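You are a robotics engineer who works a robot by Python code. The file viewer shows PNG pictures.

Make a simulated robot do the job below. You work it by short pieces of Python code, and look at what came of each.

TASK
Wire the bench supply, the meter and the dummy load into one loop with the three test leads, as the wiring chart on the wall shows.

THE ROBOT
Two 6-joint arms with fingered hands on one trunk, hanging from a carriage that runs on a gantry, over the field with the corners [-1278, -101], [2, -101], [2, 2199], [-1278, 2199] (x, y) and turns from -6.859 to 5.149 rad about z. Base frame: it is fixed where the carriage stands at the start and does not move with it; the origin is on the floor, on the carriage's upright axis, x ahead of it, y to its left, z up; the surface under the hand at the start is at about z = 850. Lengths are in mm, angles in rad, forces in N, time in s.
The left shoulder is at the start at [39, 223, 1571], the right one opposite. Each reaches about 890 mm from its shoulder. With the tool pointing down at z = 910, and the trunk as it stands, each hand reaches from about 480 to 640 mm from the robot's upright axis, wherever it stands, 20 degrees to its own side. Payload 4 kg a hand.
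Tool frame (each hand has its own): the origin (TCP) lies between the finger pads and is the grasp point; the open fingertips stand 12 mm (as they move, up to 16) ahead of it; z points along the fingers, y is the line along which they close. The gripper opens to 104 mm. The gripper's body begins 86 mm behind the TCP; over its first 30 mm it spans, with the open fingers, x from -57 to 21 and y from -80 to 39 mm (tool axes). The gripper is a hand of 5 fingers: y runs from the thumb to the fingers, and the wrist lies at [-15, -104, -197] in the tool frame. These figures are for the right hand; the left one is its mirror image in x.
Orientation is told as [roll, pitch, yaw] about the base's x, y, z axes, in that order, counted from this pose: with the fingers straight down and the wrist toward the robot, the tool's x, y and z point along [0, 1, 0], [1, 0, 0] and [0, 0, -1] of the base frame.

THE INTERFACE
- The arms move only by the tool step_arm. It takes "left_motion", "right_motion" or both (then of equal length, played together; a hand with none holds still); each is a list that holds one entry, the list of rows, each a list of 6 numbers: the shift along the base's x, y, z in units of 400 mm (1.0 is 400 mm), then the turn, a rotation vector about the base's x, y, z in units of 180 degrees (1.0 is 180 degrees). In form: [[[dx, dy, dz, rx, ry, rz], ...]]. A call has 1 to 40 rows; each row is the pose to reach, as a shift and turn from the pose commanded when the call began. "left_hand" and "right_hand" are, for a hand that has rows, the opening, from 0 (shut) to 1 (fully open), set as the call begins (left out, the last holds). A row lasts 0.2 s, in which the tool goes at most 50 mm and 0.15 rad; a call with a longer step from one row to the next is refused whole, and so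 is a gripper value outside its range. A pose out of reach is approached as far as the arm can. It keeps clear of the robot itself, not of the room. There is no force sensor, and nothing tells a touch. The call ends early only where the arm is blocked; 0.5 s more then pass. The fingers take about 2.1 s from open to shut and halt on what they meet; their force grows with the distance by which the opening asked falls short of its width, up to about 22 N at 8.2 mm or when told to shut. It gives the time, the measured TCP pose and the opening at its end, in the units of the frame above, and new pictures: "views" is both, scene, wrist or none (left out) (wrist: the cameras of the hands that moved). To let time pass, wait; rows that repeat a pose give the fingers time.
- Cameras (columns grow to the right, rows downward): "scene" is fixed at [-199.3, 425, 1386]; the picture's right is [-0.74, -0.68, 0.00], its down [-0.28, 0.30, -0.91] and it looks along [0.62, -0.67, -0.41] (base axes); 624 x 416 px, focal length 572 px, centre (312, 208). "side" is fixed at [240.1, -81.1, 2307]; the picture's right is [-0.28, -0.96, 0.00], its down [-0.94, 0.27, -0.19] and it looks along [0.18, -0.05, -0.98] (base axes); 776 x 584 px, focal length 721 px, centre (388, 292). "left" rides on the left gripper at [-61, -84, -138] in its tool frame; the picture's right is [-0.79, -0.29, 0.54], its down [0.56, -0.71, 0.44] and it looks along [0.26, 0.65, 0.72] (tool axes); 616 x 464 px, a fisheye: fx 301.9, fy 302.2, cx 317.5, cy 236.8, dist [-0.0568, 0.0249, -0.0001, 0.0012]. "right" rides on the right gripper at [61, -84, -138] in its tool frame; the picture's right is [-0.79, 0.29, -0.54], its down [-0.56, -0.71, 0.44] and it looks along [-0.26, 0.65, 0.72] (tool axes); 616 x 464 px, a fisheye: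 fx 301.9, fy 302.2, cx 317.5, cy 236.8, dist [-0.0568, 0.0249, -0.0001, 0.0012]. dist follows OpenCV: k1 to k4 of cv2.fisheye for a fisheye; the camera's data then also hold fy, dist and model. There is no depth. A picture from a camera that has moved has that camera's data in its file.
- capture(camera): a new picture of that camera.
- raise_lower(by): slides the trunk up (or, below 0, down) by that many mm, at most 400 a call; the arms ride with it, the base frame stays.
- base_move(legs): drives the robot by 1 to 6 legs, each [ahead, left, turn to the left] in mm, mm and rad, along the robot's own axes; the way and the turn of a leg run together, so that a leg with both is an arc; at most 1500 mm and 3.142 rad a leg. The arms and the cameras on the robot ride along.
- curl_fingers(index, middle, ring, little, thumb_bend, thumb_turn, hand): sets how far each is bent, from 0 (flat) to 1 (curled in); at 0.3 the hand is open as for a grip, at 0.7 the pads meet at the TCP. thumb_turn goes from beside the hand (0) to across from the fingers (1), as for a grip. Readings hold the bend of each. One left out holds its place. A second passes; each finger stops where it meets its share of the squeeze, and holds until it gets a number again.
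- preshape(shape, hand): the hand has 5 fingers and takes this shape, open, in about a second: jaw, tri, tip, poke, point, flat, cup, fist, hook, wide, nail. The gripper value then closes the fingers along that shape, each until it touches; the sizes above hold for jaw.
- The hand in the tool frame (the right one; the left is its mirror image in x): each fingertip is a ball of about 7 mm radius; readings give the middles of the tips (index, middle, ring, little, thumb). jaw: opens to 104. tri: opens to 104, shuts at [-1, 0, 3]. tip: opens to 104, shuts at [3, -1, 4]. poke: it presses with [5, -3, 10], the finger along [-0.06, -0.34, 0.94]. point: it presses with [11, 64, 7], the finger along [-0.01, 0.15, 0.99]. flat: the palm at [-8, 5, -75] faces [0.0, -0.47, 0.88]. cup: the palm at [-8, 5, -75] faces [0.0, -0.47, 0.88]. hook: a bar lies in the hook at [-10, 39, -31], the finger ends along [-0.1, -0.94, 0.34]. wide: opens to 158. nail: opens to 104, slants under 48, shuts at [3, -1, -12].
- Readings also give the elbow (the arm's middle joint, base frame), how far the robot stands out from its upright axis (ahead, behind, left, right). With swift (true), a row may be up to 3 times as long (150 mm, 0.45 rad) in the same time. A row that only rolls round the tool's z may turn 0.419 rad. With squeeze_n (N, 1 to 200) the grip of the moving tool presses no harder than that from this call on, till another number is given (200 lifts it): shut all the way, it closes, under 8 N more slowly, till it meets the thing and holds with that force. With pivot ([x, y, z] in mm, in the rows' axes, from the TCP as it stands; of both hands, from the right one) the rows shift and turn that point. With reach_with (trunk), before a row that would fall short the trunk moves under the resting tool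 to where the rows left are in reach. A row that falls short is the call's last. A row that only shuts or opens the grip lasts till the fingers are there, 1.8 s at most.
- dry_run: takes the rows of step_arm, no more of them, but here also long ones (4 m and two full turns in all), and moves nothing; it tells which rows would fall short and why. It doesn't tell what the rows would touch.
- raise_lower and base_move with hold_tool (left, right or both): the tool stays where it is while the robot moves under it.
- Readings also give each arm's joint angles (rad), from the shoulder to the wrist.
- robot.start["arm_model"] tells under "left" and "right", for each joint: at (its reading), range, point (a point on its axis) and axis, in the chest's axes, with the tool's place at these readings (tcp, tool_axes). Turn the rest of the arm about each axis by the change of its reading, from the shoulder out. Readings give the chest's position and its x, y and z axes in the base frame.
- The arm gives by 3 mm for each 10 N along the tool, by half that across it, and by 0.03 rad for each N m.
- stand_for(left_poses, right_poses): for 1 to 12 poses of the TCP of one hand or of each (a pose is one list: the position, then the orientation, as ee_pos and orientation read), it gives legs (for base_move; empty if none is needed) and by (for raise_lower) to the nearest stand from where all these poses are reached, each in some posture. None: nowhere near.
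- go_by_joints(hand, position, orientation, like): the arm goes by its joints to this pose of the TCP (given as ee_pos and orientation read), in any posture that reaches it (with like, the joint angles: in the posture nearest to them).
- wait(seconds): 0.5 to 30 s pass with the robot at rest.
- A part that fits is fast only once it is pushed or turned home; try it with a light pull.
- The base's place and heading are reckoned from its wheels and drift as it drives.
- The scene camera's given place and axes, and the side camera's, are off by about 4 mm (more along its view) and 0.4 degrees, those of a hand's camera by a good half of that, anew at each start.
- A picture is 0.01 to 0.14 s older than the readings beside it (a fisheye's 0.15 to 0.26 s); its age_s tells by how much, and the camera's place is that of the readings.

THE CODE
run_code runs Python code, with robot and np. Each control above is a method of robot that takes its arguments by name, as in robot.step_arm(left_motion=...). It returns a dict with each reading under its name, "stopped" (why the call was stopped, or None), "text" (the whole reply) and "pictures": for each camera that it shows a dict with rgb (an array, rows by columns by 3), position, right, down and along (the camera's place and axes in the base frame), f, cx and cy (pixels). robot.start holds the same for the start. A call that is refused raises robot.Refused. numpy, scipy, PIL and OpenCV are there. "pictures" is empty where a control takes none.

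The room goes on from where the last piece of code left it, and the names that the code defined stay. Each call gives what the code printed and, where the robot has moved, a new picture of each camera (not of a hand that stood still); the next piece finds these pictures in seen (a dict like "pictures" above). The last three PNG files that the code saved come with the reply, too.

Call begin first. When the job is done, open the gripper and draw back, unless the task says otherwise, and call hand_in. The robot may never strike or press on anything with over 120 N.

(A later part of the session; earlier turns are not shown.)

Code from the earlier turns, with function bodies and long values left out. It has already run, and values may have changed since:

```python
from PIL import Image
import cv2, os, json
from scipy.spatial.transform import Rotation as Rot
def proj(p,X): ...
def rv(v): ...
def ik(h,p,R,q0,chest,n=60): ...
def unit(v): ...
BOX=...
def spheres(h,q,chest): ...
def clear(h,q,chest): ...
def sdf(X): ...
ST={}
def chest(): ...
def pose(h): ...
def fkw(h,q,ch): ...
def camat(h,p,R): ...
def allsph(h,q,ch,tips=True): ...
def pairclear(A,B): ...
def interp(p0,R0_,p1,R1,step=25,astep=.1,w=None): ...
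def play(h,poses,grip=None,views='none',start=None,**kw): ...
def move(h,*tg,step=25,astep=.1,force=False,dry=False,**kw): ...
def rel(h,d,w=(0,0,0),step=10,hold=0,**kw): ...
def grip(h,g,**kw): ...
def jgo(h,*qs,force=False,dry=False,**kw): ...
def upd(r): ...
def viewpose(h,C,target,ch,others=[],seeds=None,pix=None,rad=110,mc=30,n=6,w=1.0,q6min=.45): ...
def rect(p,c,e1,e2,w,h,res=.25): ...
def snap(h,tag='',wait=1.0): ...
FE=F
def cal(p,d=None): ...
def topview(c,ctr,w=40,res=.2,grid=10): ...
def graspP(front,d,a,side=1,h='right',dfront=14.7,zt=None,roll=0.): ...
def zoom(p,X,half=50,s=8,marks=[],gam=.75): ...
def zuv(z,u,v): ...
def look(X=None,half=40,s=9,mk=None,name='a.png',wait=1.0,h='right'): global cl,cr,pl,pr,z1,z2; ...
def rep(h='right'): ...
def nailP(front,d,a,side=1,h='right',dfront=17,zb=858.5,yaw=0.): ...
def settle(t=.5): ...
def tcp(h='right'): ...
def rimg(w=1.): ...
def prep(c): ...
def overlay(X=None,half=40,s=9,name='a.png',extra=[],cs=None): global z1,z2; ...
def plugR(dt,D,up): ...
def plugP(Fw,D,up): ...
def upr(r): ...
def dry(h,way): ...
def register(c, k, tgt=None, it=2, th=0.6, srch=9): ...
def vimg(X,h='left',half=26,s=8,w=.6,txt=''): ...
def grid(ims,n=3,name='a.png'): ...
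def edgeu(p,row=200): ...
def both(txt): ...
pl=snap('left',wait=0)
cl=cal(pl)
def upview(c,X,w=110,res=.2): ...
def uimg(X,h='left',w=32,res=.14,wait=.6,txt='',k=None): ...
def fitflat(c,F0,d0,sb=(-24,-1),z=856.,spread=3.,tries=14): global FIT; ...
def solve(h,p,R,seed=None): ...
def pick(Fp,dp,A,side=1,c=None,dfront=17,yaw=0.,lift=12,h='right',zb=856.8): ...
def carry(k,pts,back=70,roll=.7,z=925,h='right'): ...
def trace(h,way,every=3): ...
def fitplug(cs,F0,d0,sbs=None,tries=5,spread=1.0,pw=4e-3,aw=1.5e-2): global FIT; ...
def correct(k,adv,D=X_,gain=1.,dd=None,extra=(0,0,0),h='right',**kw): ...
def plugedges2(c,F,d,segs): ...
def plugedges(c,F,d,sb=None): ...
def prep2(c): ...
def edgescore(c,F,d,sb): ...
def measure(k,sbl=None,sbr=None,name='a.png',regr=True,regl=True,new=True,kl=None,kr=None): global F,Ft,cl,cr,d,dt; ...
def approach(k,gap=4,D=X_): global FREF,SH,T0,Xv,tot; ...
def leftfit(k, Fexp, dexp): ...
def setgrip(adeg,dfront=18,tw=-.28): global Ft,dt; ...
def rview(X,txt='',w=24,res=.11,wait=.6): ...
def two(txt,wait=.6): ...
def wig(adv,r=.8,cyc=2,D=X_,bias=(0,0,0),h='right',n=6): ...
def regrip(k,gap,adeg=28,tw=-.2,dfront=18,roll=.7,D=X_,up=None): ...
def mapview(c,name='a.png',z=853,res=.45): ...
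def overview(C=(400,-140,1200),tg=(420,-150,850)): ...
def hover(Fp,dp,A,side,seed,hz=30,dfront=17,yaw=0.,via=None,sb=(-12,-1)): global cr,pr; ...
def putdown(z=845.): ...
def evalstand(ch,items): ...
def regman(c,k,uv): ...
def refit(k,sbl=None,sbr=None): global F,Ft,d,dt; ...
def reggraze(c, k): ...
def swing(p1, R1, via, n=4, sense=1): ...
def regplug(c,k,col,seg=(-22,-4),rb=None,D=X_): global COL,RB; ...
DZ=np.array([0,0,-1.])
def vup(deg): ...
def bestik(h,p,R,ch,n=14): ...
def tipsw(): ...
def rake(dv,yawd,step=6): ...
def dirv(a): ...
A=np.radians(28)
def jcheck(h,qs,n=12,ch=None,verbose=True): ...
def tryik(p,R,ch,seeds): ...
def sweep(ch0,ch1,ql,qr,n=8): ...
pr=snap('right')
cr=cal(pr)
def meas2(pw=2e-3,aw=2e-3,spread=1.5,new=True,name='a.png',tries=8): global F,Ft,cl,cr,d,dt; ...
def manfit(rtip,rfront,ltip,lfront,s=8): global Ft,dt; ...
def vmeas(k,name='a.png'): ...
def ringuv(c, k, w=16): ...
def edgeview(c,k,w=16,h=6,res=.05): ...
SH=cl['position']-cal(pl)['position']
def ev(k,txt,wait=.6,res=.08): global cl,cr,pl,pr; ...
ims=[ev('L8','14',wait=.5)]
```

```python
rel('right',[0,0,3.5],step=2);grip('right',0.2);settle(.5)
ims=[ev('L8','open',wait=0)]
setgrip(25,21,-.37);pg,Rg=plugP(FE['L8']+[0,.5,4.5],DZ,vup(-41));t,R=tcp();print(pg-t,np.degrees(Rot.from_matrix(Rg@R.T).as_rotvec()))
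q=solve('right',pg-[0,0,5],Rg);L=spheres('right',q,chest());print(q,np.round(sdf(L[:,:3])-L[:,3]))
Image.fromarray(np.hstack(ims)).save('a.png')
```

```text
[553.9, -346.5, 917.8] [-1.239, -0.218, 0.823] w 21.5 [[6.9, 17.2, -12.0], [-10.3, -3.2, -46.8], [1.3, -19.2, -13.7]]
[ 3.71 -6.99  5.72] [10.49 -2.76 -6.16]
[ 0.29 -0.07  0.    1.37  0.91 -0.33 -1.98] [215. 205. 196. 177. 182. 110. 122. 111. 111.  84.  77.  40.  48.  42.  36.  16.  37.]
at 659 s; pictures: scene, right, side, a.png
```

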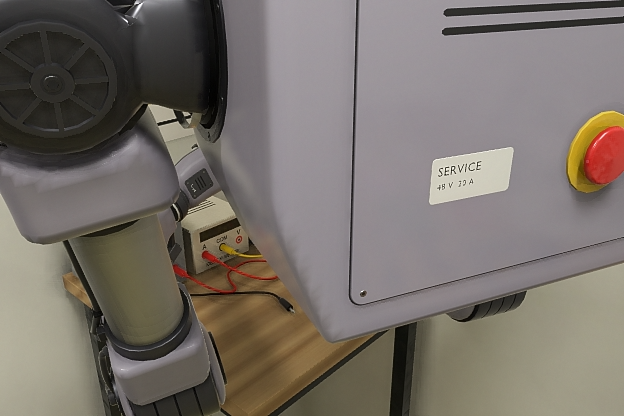

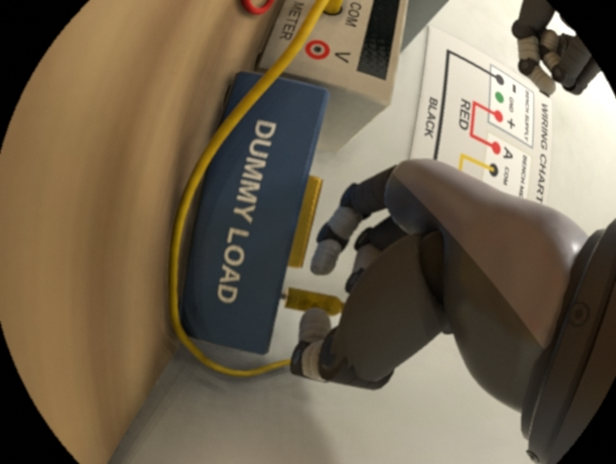

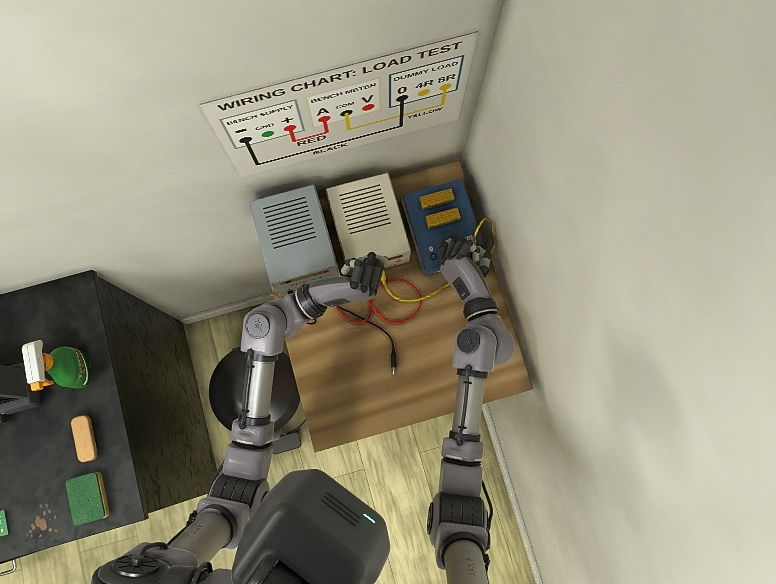

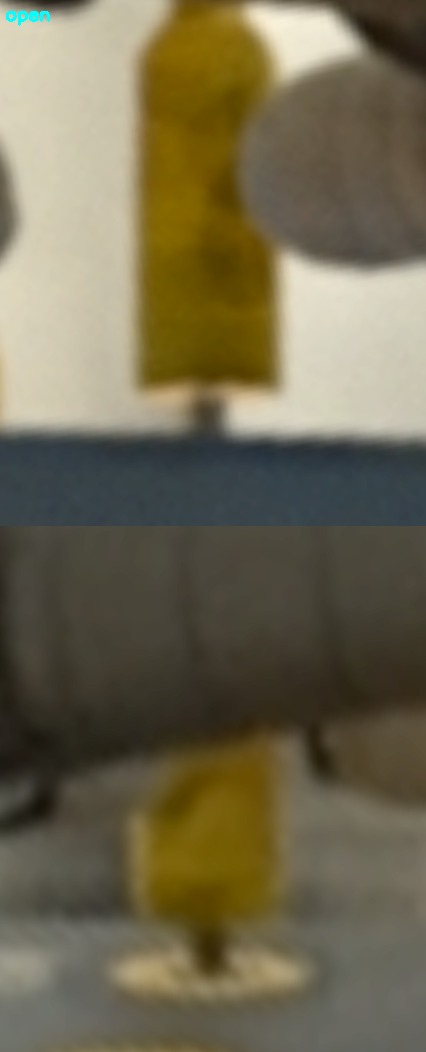

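```python
play('right',interp(t,R,pg+[0,.7,0],Rg,3,.04),start=(t,R));ims=[ev('L8','placed')]
grip('right',0.0,squeeze_n=16);ims.append(ev('L8','closed',wait=.6))
Image.fromarray(np.hstack(ims)).save('a.png')
```

```text
[559.4, -353.0, 923.3] [-1.136, -0.381, 0.684] w 21.5 [[6.9, 17.2, -12.0], [-10.3, -3.2, -46.8], [1.3, -19.2, -13.7]]
[558.4, -353.1, 923.8] [-1.136, -0.381, 0.684] w 5.1 [[6.2, 6.6, -11.8], [-9.2, -3.6, -57.6], [0.5, -14.0, -12.9]]
at 663 s; pictures: scene, right, side, a.png
```

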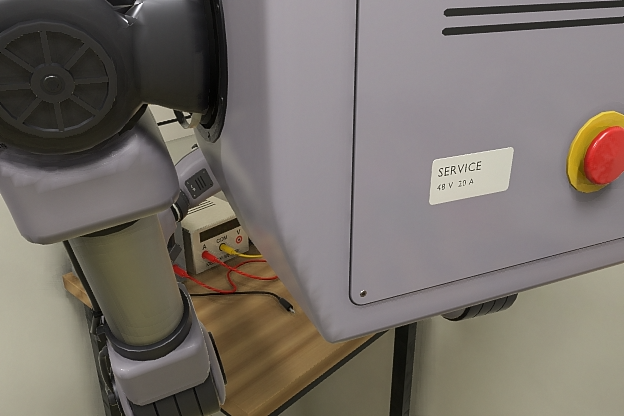

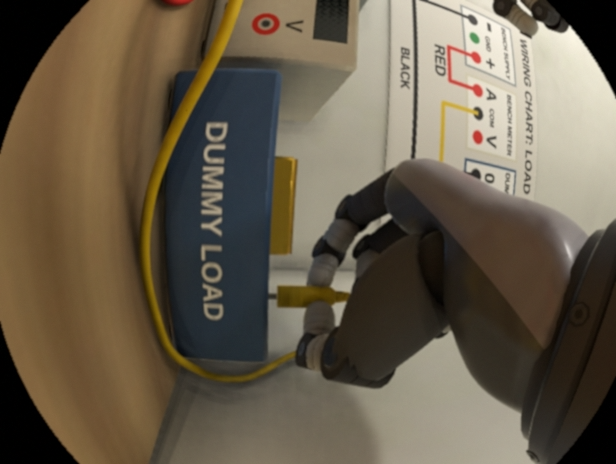

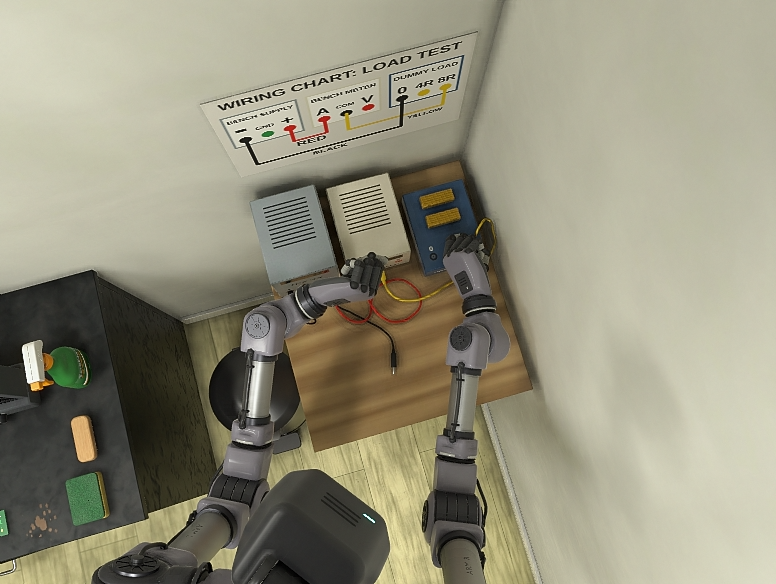

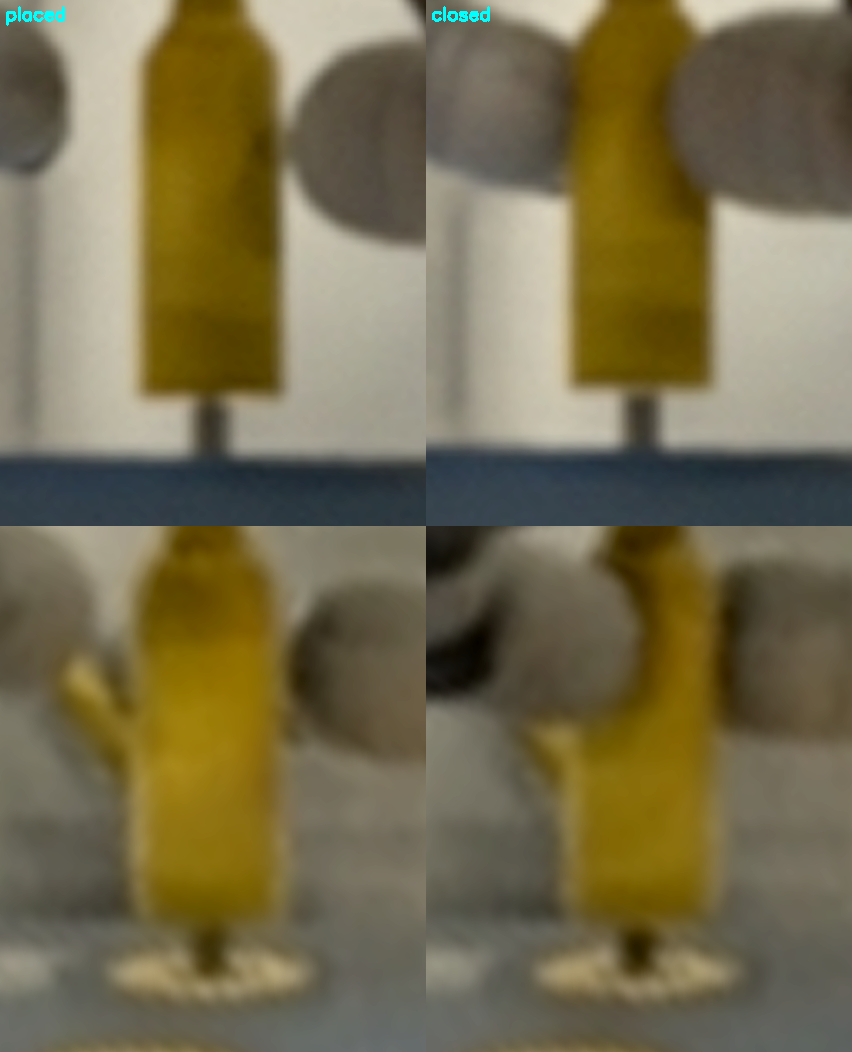

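```python
wig(4.5,r=.6,cyc=1,D=DZ);ims=[ev('L8','4.5',wait=.5)]
wig(3.,r=.6,cyc=1,D=DZ);ims.append(ev('L8','7.5',wait=.5))
wig(2.,r=.6,cyc=1,D=DZ);ims.append(ev('L8','9.5',wait=.5))
Image.fromarray(np.hstack(ims)).save('a.png')
```

```text
[559.3, -354.2, 922.7] [-1.138, -0.384, 0.684] w 5.1 [[5.8, 6.0, -13.2], [-10.6, -2.6, -58.5], [-0.1, -13.0, -14.4]]
[560.3, -354.0, 920.7] [-1.141, -0.381, 0.684] w 5.5 [[5.6, 6.0, -12.3], [-10.6, -2.6, -58.5], [-0.1, -13.0, -14.4]]
[559.4, -354.3, 918.2] [-1.139, -0.381, 0.684] w 5.6 [[5.6, 6.0, -12.3], [-10.6, -2.6, -58.5], [-0.3, -13.7, -14.1]]
at 669 s; pictures: scene, right, side, a.png
```

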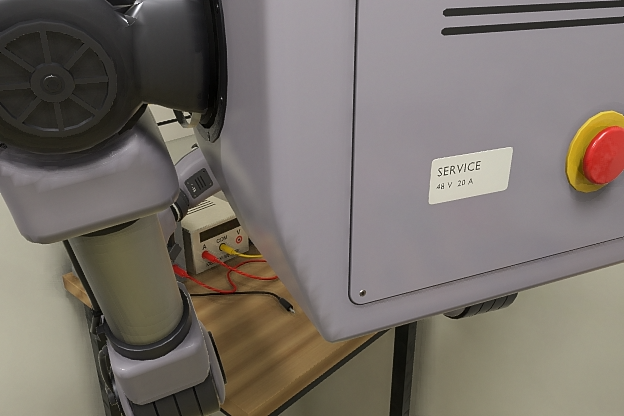

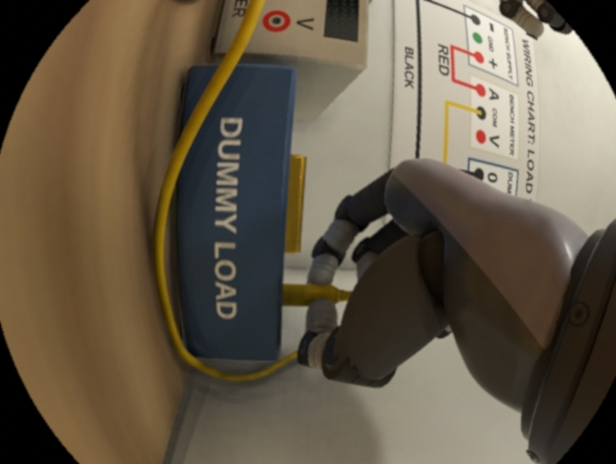

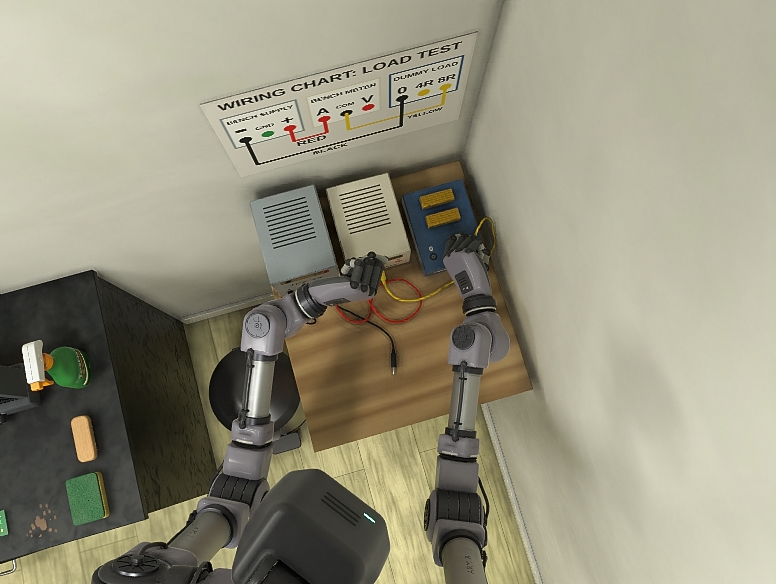

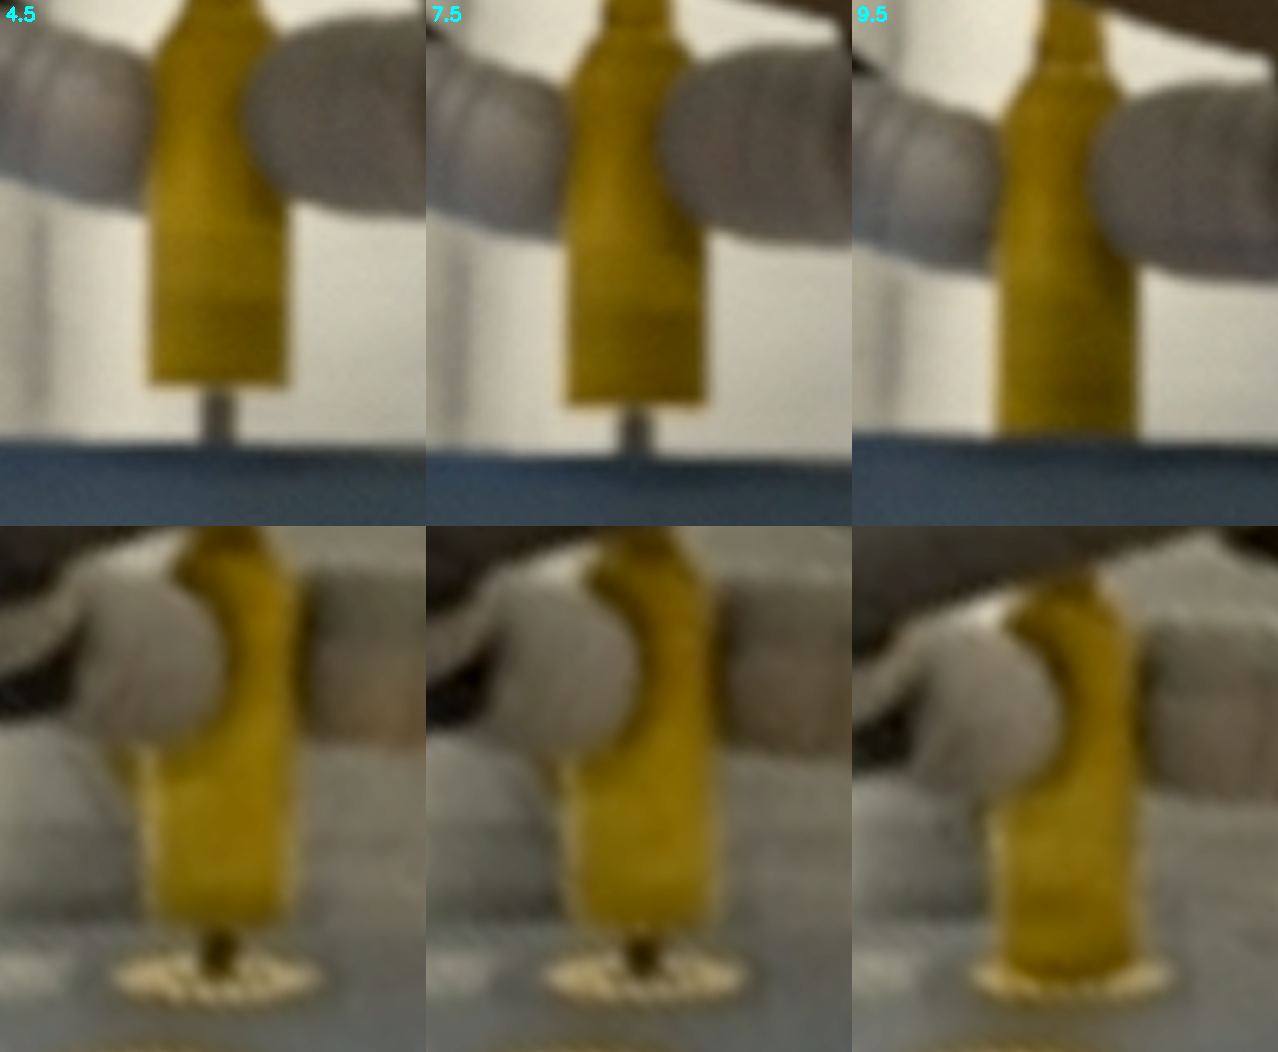

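```python
wig(2.2,r=.6,cyc=1,D=DZ);ims=[ev('L8','11.7',wait=.5)]
wig(1.3,r=.5,cyc=1,D=DZ);ims.append(ev('L8','13',wait=.5))
rel('right',[0,0,6.5],step=3);grip('right',0.22);ims.append(ev('L8','open',wait=.6))
Image.fromarray(np.hstack(ims)).save('a.png')
```

```text
[559.7, -354.3, 917.1] [-1.141, -0.38, 0.684] w 5.1 [[5.6, 6.0, -12.3], [-10.6, -2.6, -58.5], [-0.3, -13.7, -14.1]]
[559.6, -354.6, 915.9] [-1.139, -0.383, 0.684] w 5.6 [[5.6, 6.0, -12.3], [-10.6, -2.6, -58.5], [-0.3, -13.7, -14.1]]
[558.5, -352.8, 917.4] [-1.136, -0.381, 0.685] w 24.9 [[7.9, 17.7, -12.0], [-9.8, -3.6, -46.9], [1.4, -19.9, -13.0]]
at 677 s; pictures: scene, right, side, a.png
```

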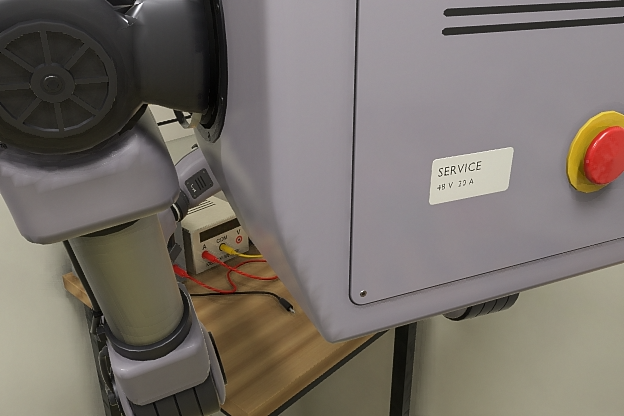

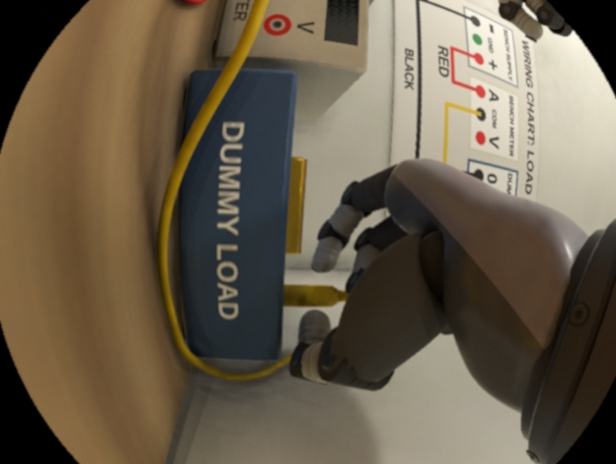

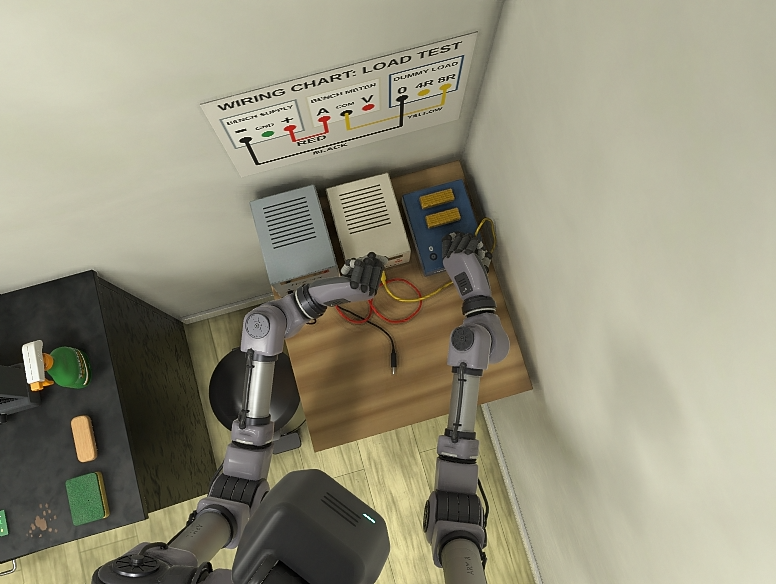

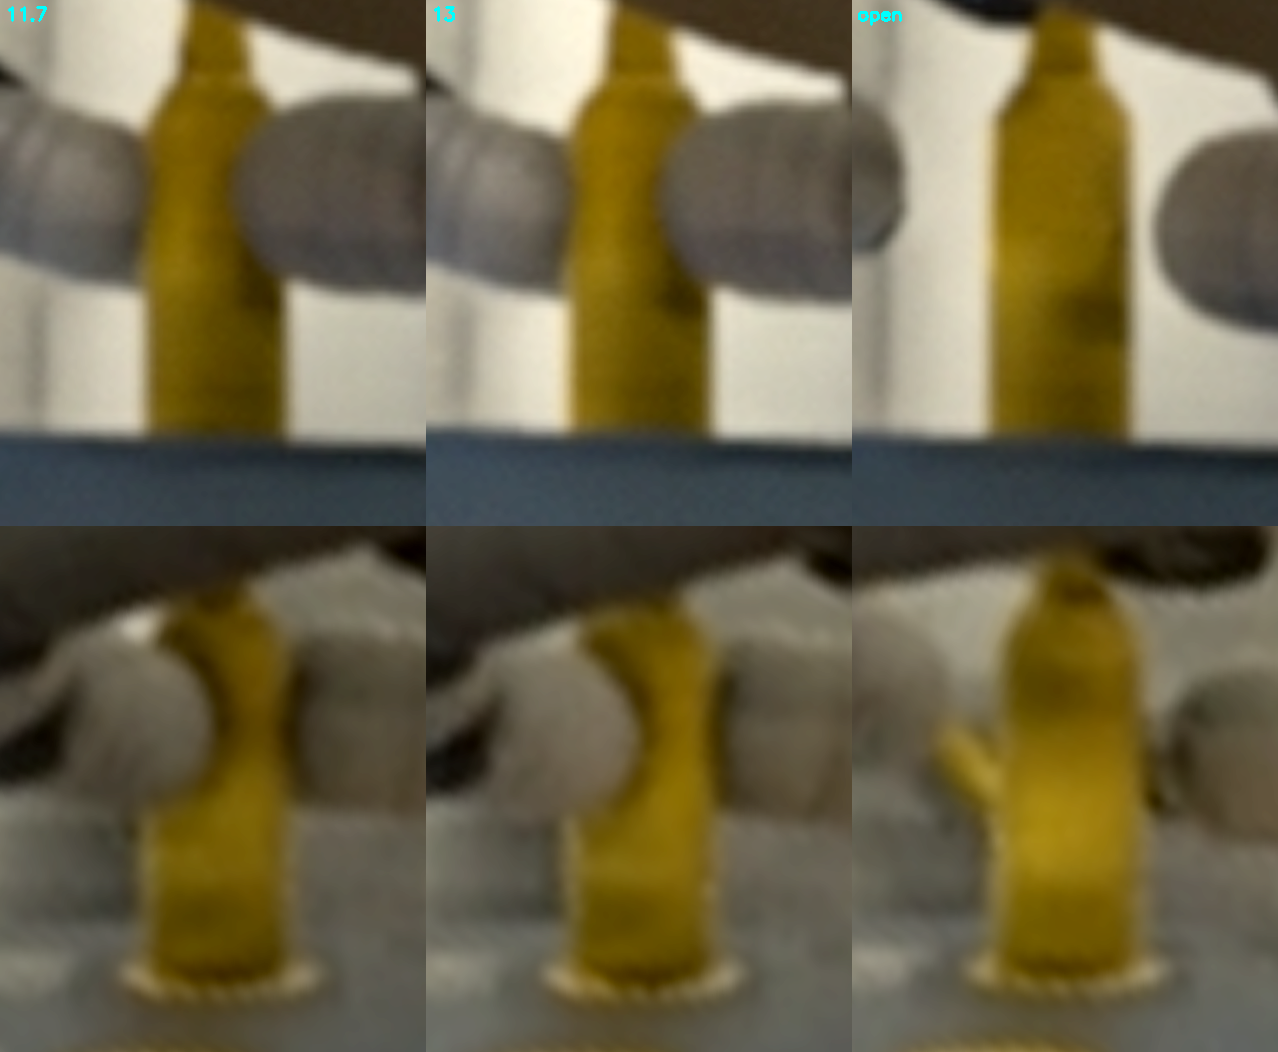

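```python
p,R=pose('right')
move('right',(p+vup(-38)*22+[0,0,7],None),step=6);move('right',(p+vup(-30)*45+[0,0,10],None),step=8)
ims=[ev('L8','back')];print(cr['position'])
Image.fromarray(np.hstack(ims)).save('a.png')
Image.fromarray(pl['rgb'][:260,300:]).resize((316*3,260*3),Image.BICUBIC).save('b.png')
```

```text
path right: n 4 err 0.0000 margin 0.10 clear 16 arms 124 dq 0.05 [ 0.22 -0.1   0.    1.48  0.81 -0.35 -1.91]
  off [0.84 0.06 1.  ] [0. 0. 0.]
  path right: n 4 err 0.0000 margin 0.09 clear 22 arms 121 dq 0.03 [ 0.15 -0.11  0.    1.57  0.76 -0.37 -1.87]
  off [-0.43 -2.   -0.8 ] [0. 0. 0.]
[519.0, -332.6, 926.5] [-1.136, -0.381, 0.685] w 24.9 [[7.9, 17.7, -12.0], [-9.8, -3.6, -46.9], [1.4, -19.9, -13.0]]
[ 363.02 -265.89  898.89]
at 680 s; pictures: scene, right, side, a.png, b.png
```

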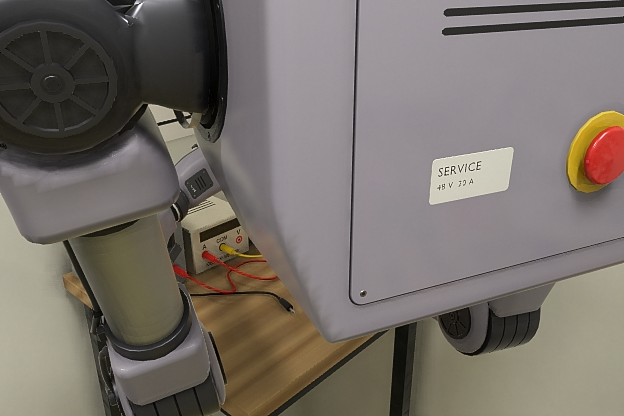

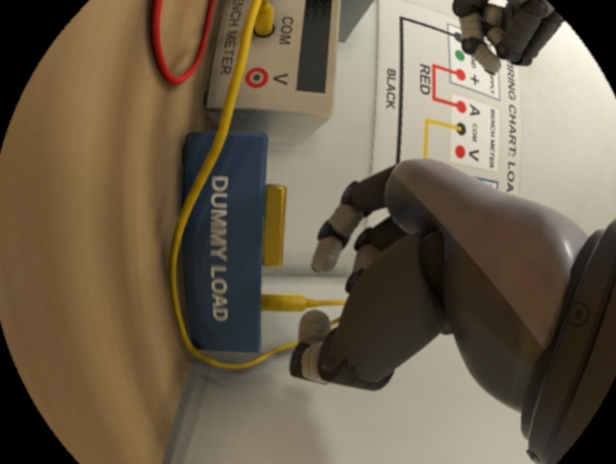

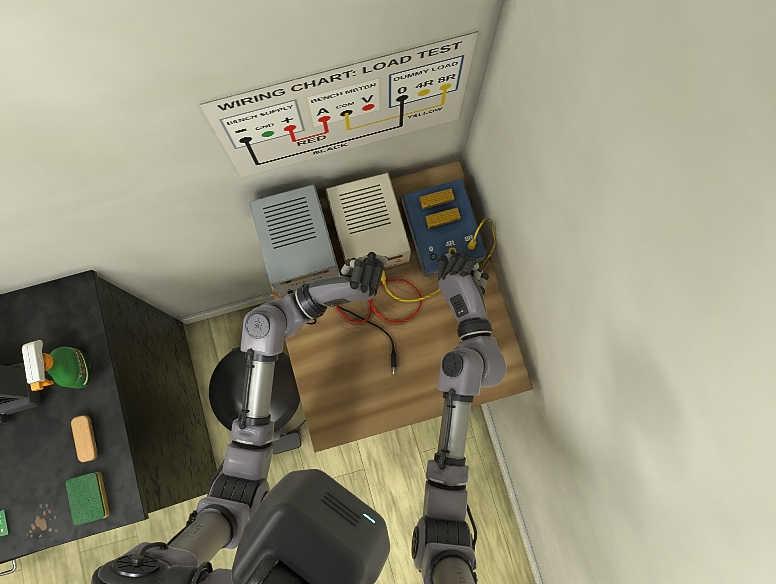

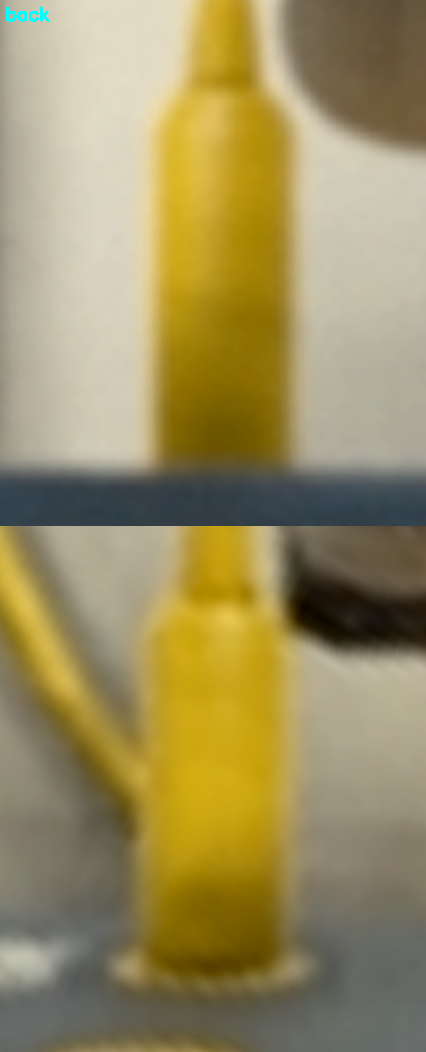

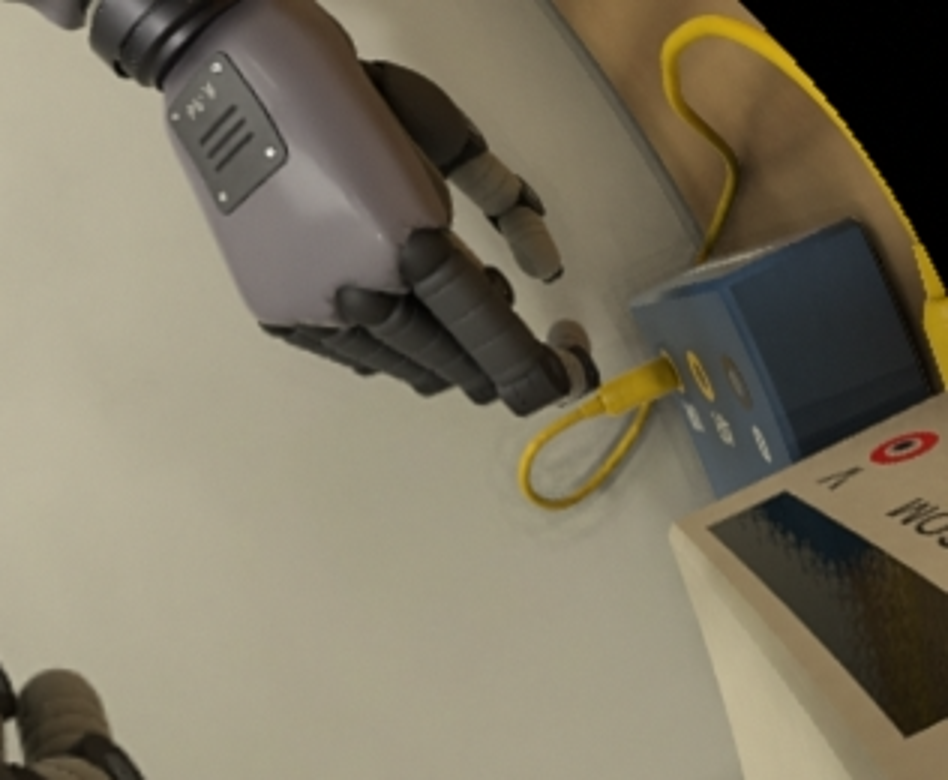

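```python
BOX.append(((540,-404,898),(600,-338,985)))
p,R=pose('right');move('right',(p+[-45,25,45],rv([0,0,.15])@R),step=12)
setgrip(24,20,-.3)
pb,Rb=nailP([360,-128],dirv(168),A,1,'right',19.5,yaw=-.39)
pL0,RL0=plugP(FE['L0'],DZ,vup(-22))
c0=chest();print(c0)
for dch in[(0,0,0,0),(0,30,0,0),(0,30,30,0),(0,20,30,.05),(0,0,30,.1)]:
    ch=np.array(c0)+dch;s=''
    for nm,p,R,sd in[('b',pb,Rb,[.4,-.1,0,1.3,.6,-1.8,-1]),('b+50',pb+[0,0,50],Rb,[.4,-.1,0,1.3,.6,-1.8,-1]),('L0',pL0,RL0,[.3,-.1,0,1.5,1,-.7,-2])]:
        q,e=ik('right',p,R,sd,ch);L=spheres('right',q,ch);c=sdf(L[:,:3])-L[:,3]
        s+=' %s %s %.3f c%d(%d) a%d'%(nm,q,e,c.min(),c.argmin(),pairclear(allsph('right',q,ch),allsph('left',ST['left_joint angles'],ch)))
    print(dch,s)
```

```text
path right: n 6 err 0.0000 margin 0.10 clear 30 arms 111 dq 0.06 [ 0.03 -0.05  0.    1.87  0.82 -0.61 -1.82]
  off [-1.3  0.2  1.9] [-0.33  0.15 -0.1 ]
[-5.2, 98.0, 1341.4, -0.415]
(0, 0, 0, 0)  b [ 0.43 -0.19  0.    1.26  0.61 -1.88 -0.98] 0.000 c26(16) a57 b+50 [ 0.43 -0.2   0.    1.42  0.63 -2.01 -0.88] 0.027 c62(11) a67 L0 [ 0.27 -0.07  0.    1.45  1.11 -0.69 -2.24] 0.000 c18(15) a87
(0, 30, 0, 0)  b [ 0.47 -0.13  0.    1.21  0.66 -1.88 -1.  ] 0.000 c26(16) a79 b+50 [ 0.47 -0.14  0.    1.38  0.7  -2.01 -0.88] 0.003 c62(16) a81 L0 [ 0.31  0.    0.    1.4   1.19 -0.69 -2.27] 0.000 c18(15) a110
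(0, 30, 30, 0)  b [ 0.49 -0.13  0.    1.08  0.65 -1.79 -1.07] 0.000 c26(16) a84 b+50 [ 0.47 -0.14  0.    1.28  0.68 -1.93 -0.95] 0.000 c62(16) a79 L0 [ 0.33  0.02  0.    1.28  1.32 -0.67 -2.41] 0.000 c18(15) a128
(0, 20, 30, 0.05)  b [ 0.43 -0.1   0.    1.18  0.69 -1.8  -1.02] 0.000 c26(16) a104 b+50 [ 0.42 -0.1   0.    1.37  0.71 -1.93 -0.9 ] 0.000 c62(16) a101 L0 [ 0.27  0.04  0.    1.36  1.31 -0.63 -2.36] 0.000 c18(15) a143
(0, 0, 30, 0.1)  b [ 0.37 -0.09  0.    1.28  0.7  -1.8  -0.97] 0.000 c26(16) a116 b+50 [ 0.36 -0.09  0.    1.46  0.73 -1.93 -0.85] 0.000 c62(16) a114 L0 [ 0.21  0.05  0.    1.44  1.26 -0.59 -2.3 ] 0.000 c18(15) a150
at 681 s; pictures: scene, right, side
```

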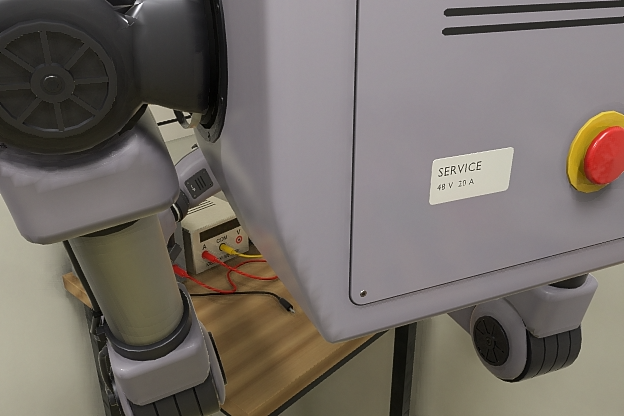

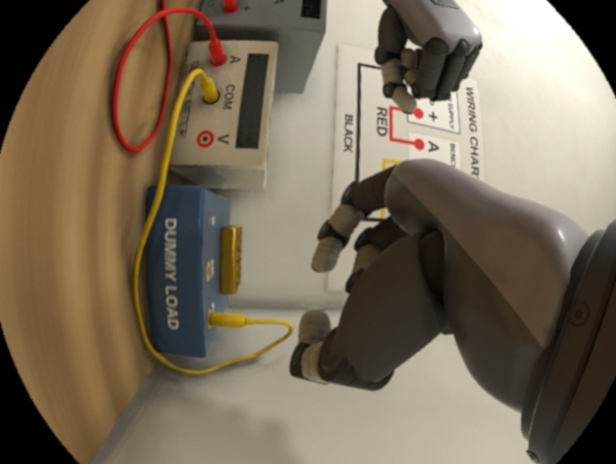

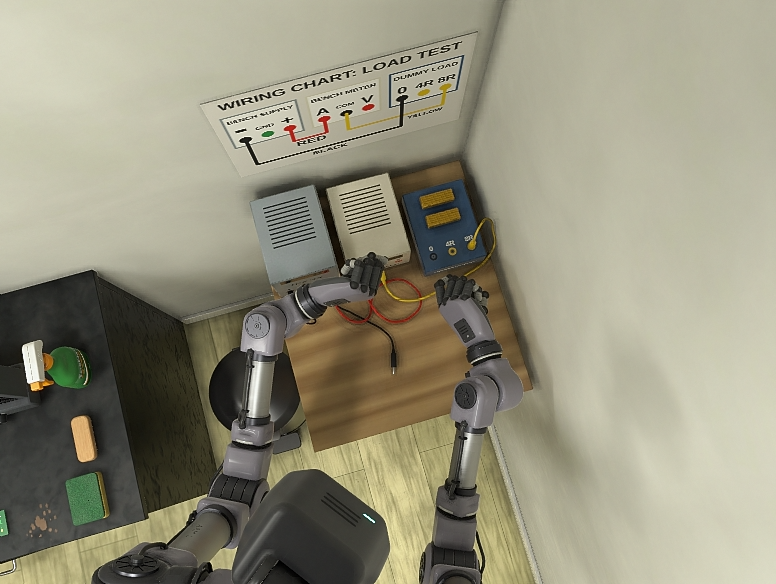

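```python
upd(robot.raise_lower(by=30));hd=ST['robot x, y, heading'][2]
dv=rv([0,0,-hd])@np.array([0,32,0.]);upd(robot.base_move(legs=[[float(dv[0]),float(dv[1]),0.]]));settle();ch=chest();print(ch)
O=[allsph('right',ik('right',p,R,sd,ch)[0],ch) for p,R,sd in[(pb,Rb,[.4,-.1,0,1.3,.6,-1.8,-1]),(pb+[0,0,60],Rb,[.4,-.1,0,1.3,.6,-1.8,-1]),(pL0,RL0,[.3,-.1,0,1.5,1,-.7,-2]),(pL0+[0,0,60],RL0,[.3,-.1,0,1.5,1,-.7,-2])]]
VL=viewpose('left',np.array((515,-20,965)),FE['L0']+[0,0,10],ch,O,mc=30,rad=100,seeds=[ST['left_joint angles']])
for cst,q in VL:
    p,R=fkw('left',q,ch);c=camat('left',p,R);v=c['position']-FE['L0'];print('  %.1f'%cst,q,c['position'],'tcp',p,'dist %.0f az %.0f el %.0f'%(np.linalg.norm(v),np.degrees(np.arctan2(v[1],v[0])),np.degrees(np.arcsin(unit(v)[2]))),proj(c,FE['L0']),round(clear('left',q,ch)))
qL=VL[0][1];w=jcheck('left',[ST['left_joint angles'],qL],n=4);assert w>20
jgo('left',qL)
q0=np.array(ST['right_joint angles']);qh=solve('right',pb+[0,0,65],Rb,[.47,-.14,0,1.28,.68,-1.9,-.95]);qm=(q0+qh)/2+[0,0,0,.1,0,0,0]
print(jcheck('right',[q0,qm,qh],n=6))
```

```text
[-6.1, 130.0, 1371.1, -0.414]
  0.5 [ 0.25 -0.15  0.    1.51  1.67 -0.83 -2.85] [506.96  -3.15 961.4 ] tcp [ 578.55 -123.82 1059.89] dist 274 az 99 el 13 [531.06 125.22] 30
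   [ 0.23 -0.15  0.    1.63  1.62 -0.91 -2.85] [ 561.26 -117.82 1098.15] 32 15 108
   [ 0.24 -0.15  0.    1.57  1.64 -0.87 -2.85] [ 570.31 -121.11 1079.45] 32 15 103
   [ 0.25 -0.15  0.    1.51  1.67 -0.83 -2.85] [ 578.55 -123.82 1059.89] 30 11 100
  path left: n 2 err 0.0000 margin 0.05 clear 30 arms 100 dq 0.07 [ 0.25 -0.15  0.    1.51  1.67 -0.83 -2.85]
   [ 0.03 -0.06  0.    1.87  0.81 -0.61 -1.82] [ 475.47 -272.44 1002.63] 81 18 102
   [ 0.1  -0.07  0.    1.81  0.79 -0.84 -1.67] [ 488.28 -239.24  978.84] 73 18 79
   [ 0.18 -0.08  0.    1.75  0.77 -1.07 -1.52] [ 488.96 -208.49  959.87] 61 18 63
   [ 0.25 -0.1   0.    1.7   0.75 -1.29 -1.37] [ 478.75 -182.32  947.38] 45 18 55
   [ 0.25 -0.1   0.    1.7   0.75 -1.29 -1.37] [ 478.75 -182.32  947.38] 45 18 55
   [ 0.32 -0.11  0.    1.58  0.73 -1.52 -1.22] [ 452.15 -156.83  918.57] 37 18 64
   [ 0.4  -0.12  0.    1.45  0.71 -1.75 -1.07] [ 416.76 -138.7   906.12] 39 17 72
   [ 0.47 -0.13  0.    1.33  0.69 -1.97 -0.92] [ 377.58 -129.7   910.59] 47 18 81
35.54608292149178
at 685 s; pictures: scene, right, left, side
```

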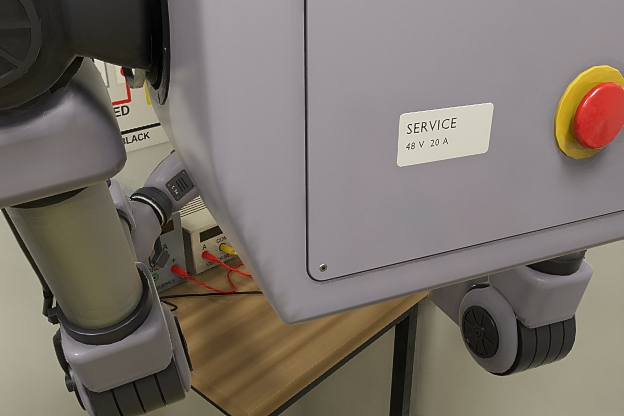

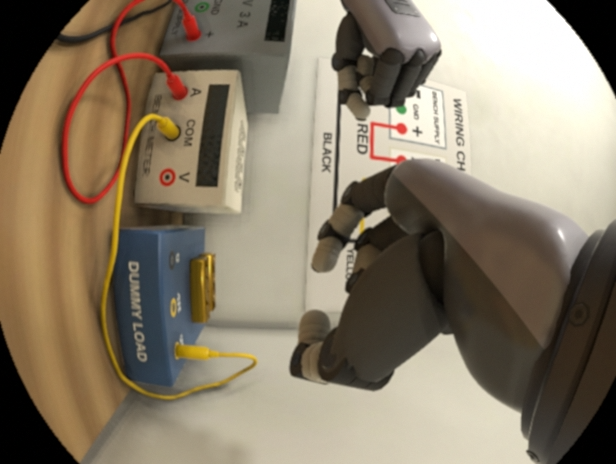

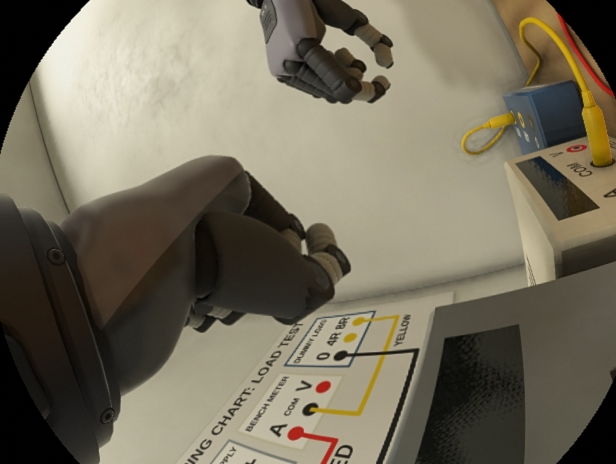

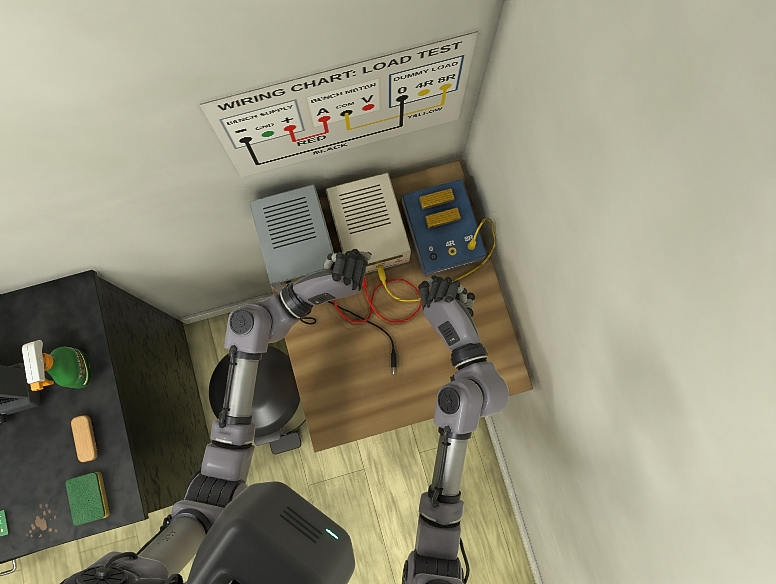

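```python
qm=(q0+qh)/2+[-.08,0,0,.22,0,0,0];qn=qh+[-.04,0,0,.12,0,.08,0]
w=jcheck('right',[q0,qm,qn,qh],n=4);assert w>30
jgo('right',qm,qn,qh);grip('right',0.24,squeeze_n=5)
pr=snap('right');cr=cal(pr);mapview(cr,'a.png');Image.fromarray(zoom(cr,np.array([500,10,865]),90,5)[0]).save('c.png')
COL='black';RB=5.4
move('right',(pb+[0,0,32],Rb),step=15)
pr=snap('right');cr=cal(pr);print(ST['right_joint angles'],chest())
Fp,dp=fitflat(cr,[360,-128],dirv(168),sb=(-12,-1));overlay(cs=[cr],name='b.png')
```

```text
[ 0.03 -0.06  0.    1.87  0.81 -0.61 -1.82] [ 475.47 -272.44 1002.63] 81 18 102
   [ 0.1  -0.08  0.    1.84  0.78 -0.95 -1.59] [ 478.28 -220.62  975.34] 79 18 71
   [ 0.17 -0.1   0.    1.82  0.75 -1.29 -1.37] [ 457.15 -177.77  956.02] 62 18 61
   [ 0.17 -0.1   0.    1.82  0.75 -1.29 -1.37] [ 457.15 -177.77  956.02] 62 18 61
   [ 0.3  -0.12  0.    1.63  0.72 -1.59 -1.14] [ 433.73 -148.95  924.15] 51 17 68
   [ 0.43 -0.13  0.    1.45  0.69 -1.89 -0.92] [ 396.48 -133.34  922.32] 56 17 69
   [ 0.43 -0.13  0.    1.45  0.69 -1.89 -0.92] [ 396.48 -133.34  922.32] 56 17 69
   [ 0.45 -0.13  0.    1.39  0.69 -1.93 -0.92] [ 387.23 -131.35  915.81] 53 18 75
   [ 0.47 -0.13  0.    1.33  0.69 -1.97 -0.92] [ 377.58 -129.7   910.59] 47 18 81
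  path right: n 19 err 0.0001 margin 0.04 clear 68 arms 61 dq 0.10 [ 0.47 -0.13  0.    1.33  0.69 -1.97 -0.92]
  path right: n 3 err 0.0000 margin 0.06 clear 51 arms 88 dq 0.04 [ 0.48 -0.13  0.    1.21  0.67 -1.89 -1.  ]
  off [ 0.92  4.8  -2.09] [ 0.09 -0.18 -0.08]
[0.478, -0.14, 0.0, 1.199, 0.658, -1.874, -1.004] [-6.1, 130.1, 1371.1, -0.414]
  flat fit -0.97 [ 361.6  -130.34  856.  ] [-0.97  0.23  0.  ]
at 692 s; pictures: scene, right, side, a.png, c.png, b.png
```

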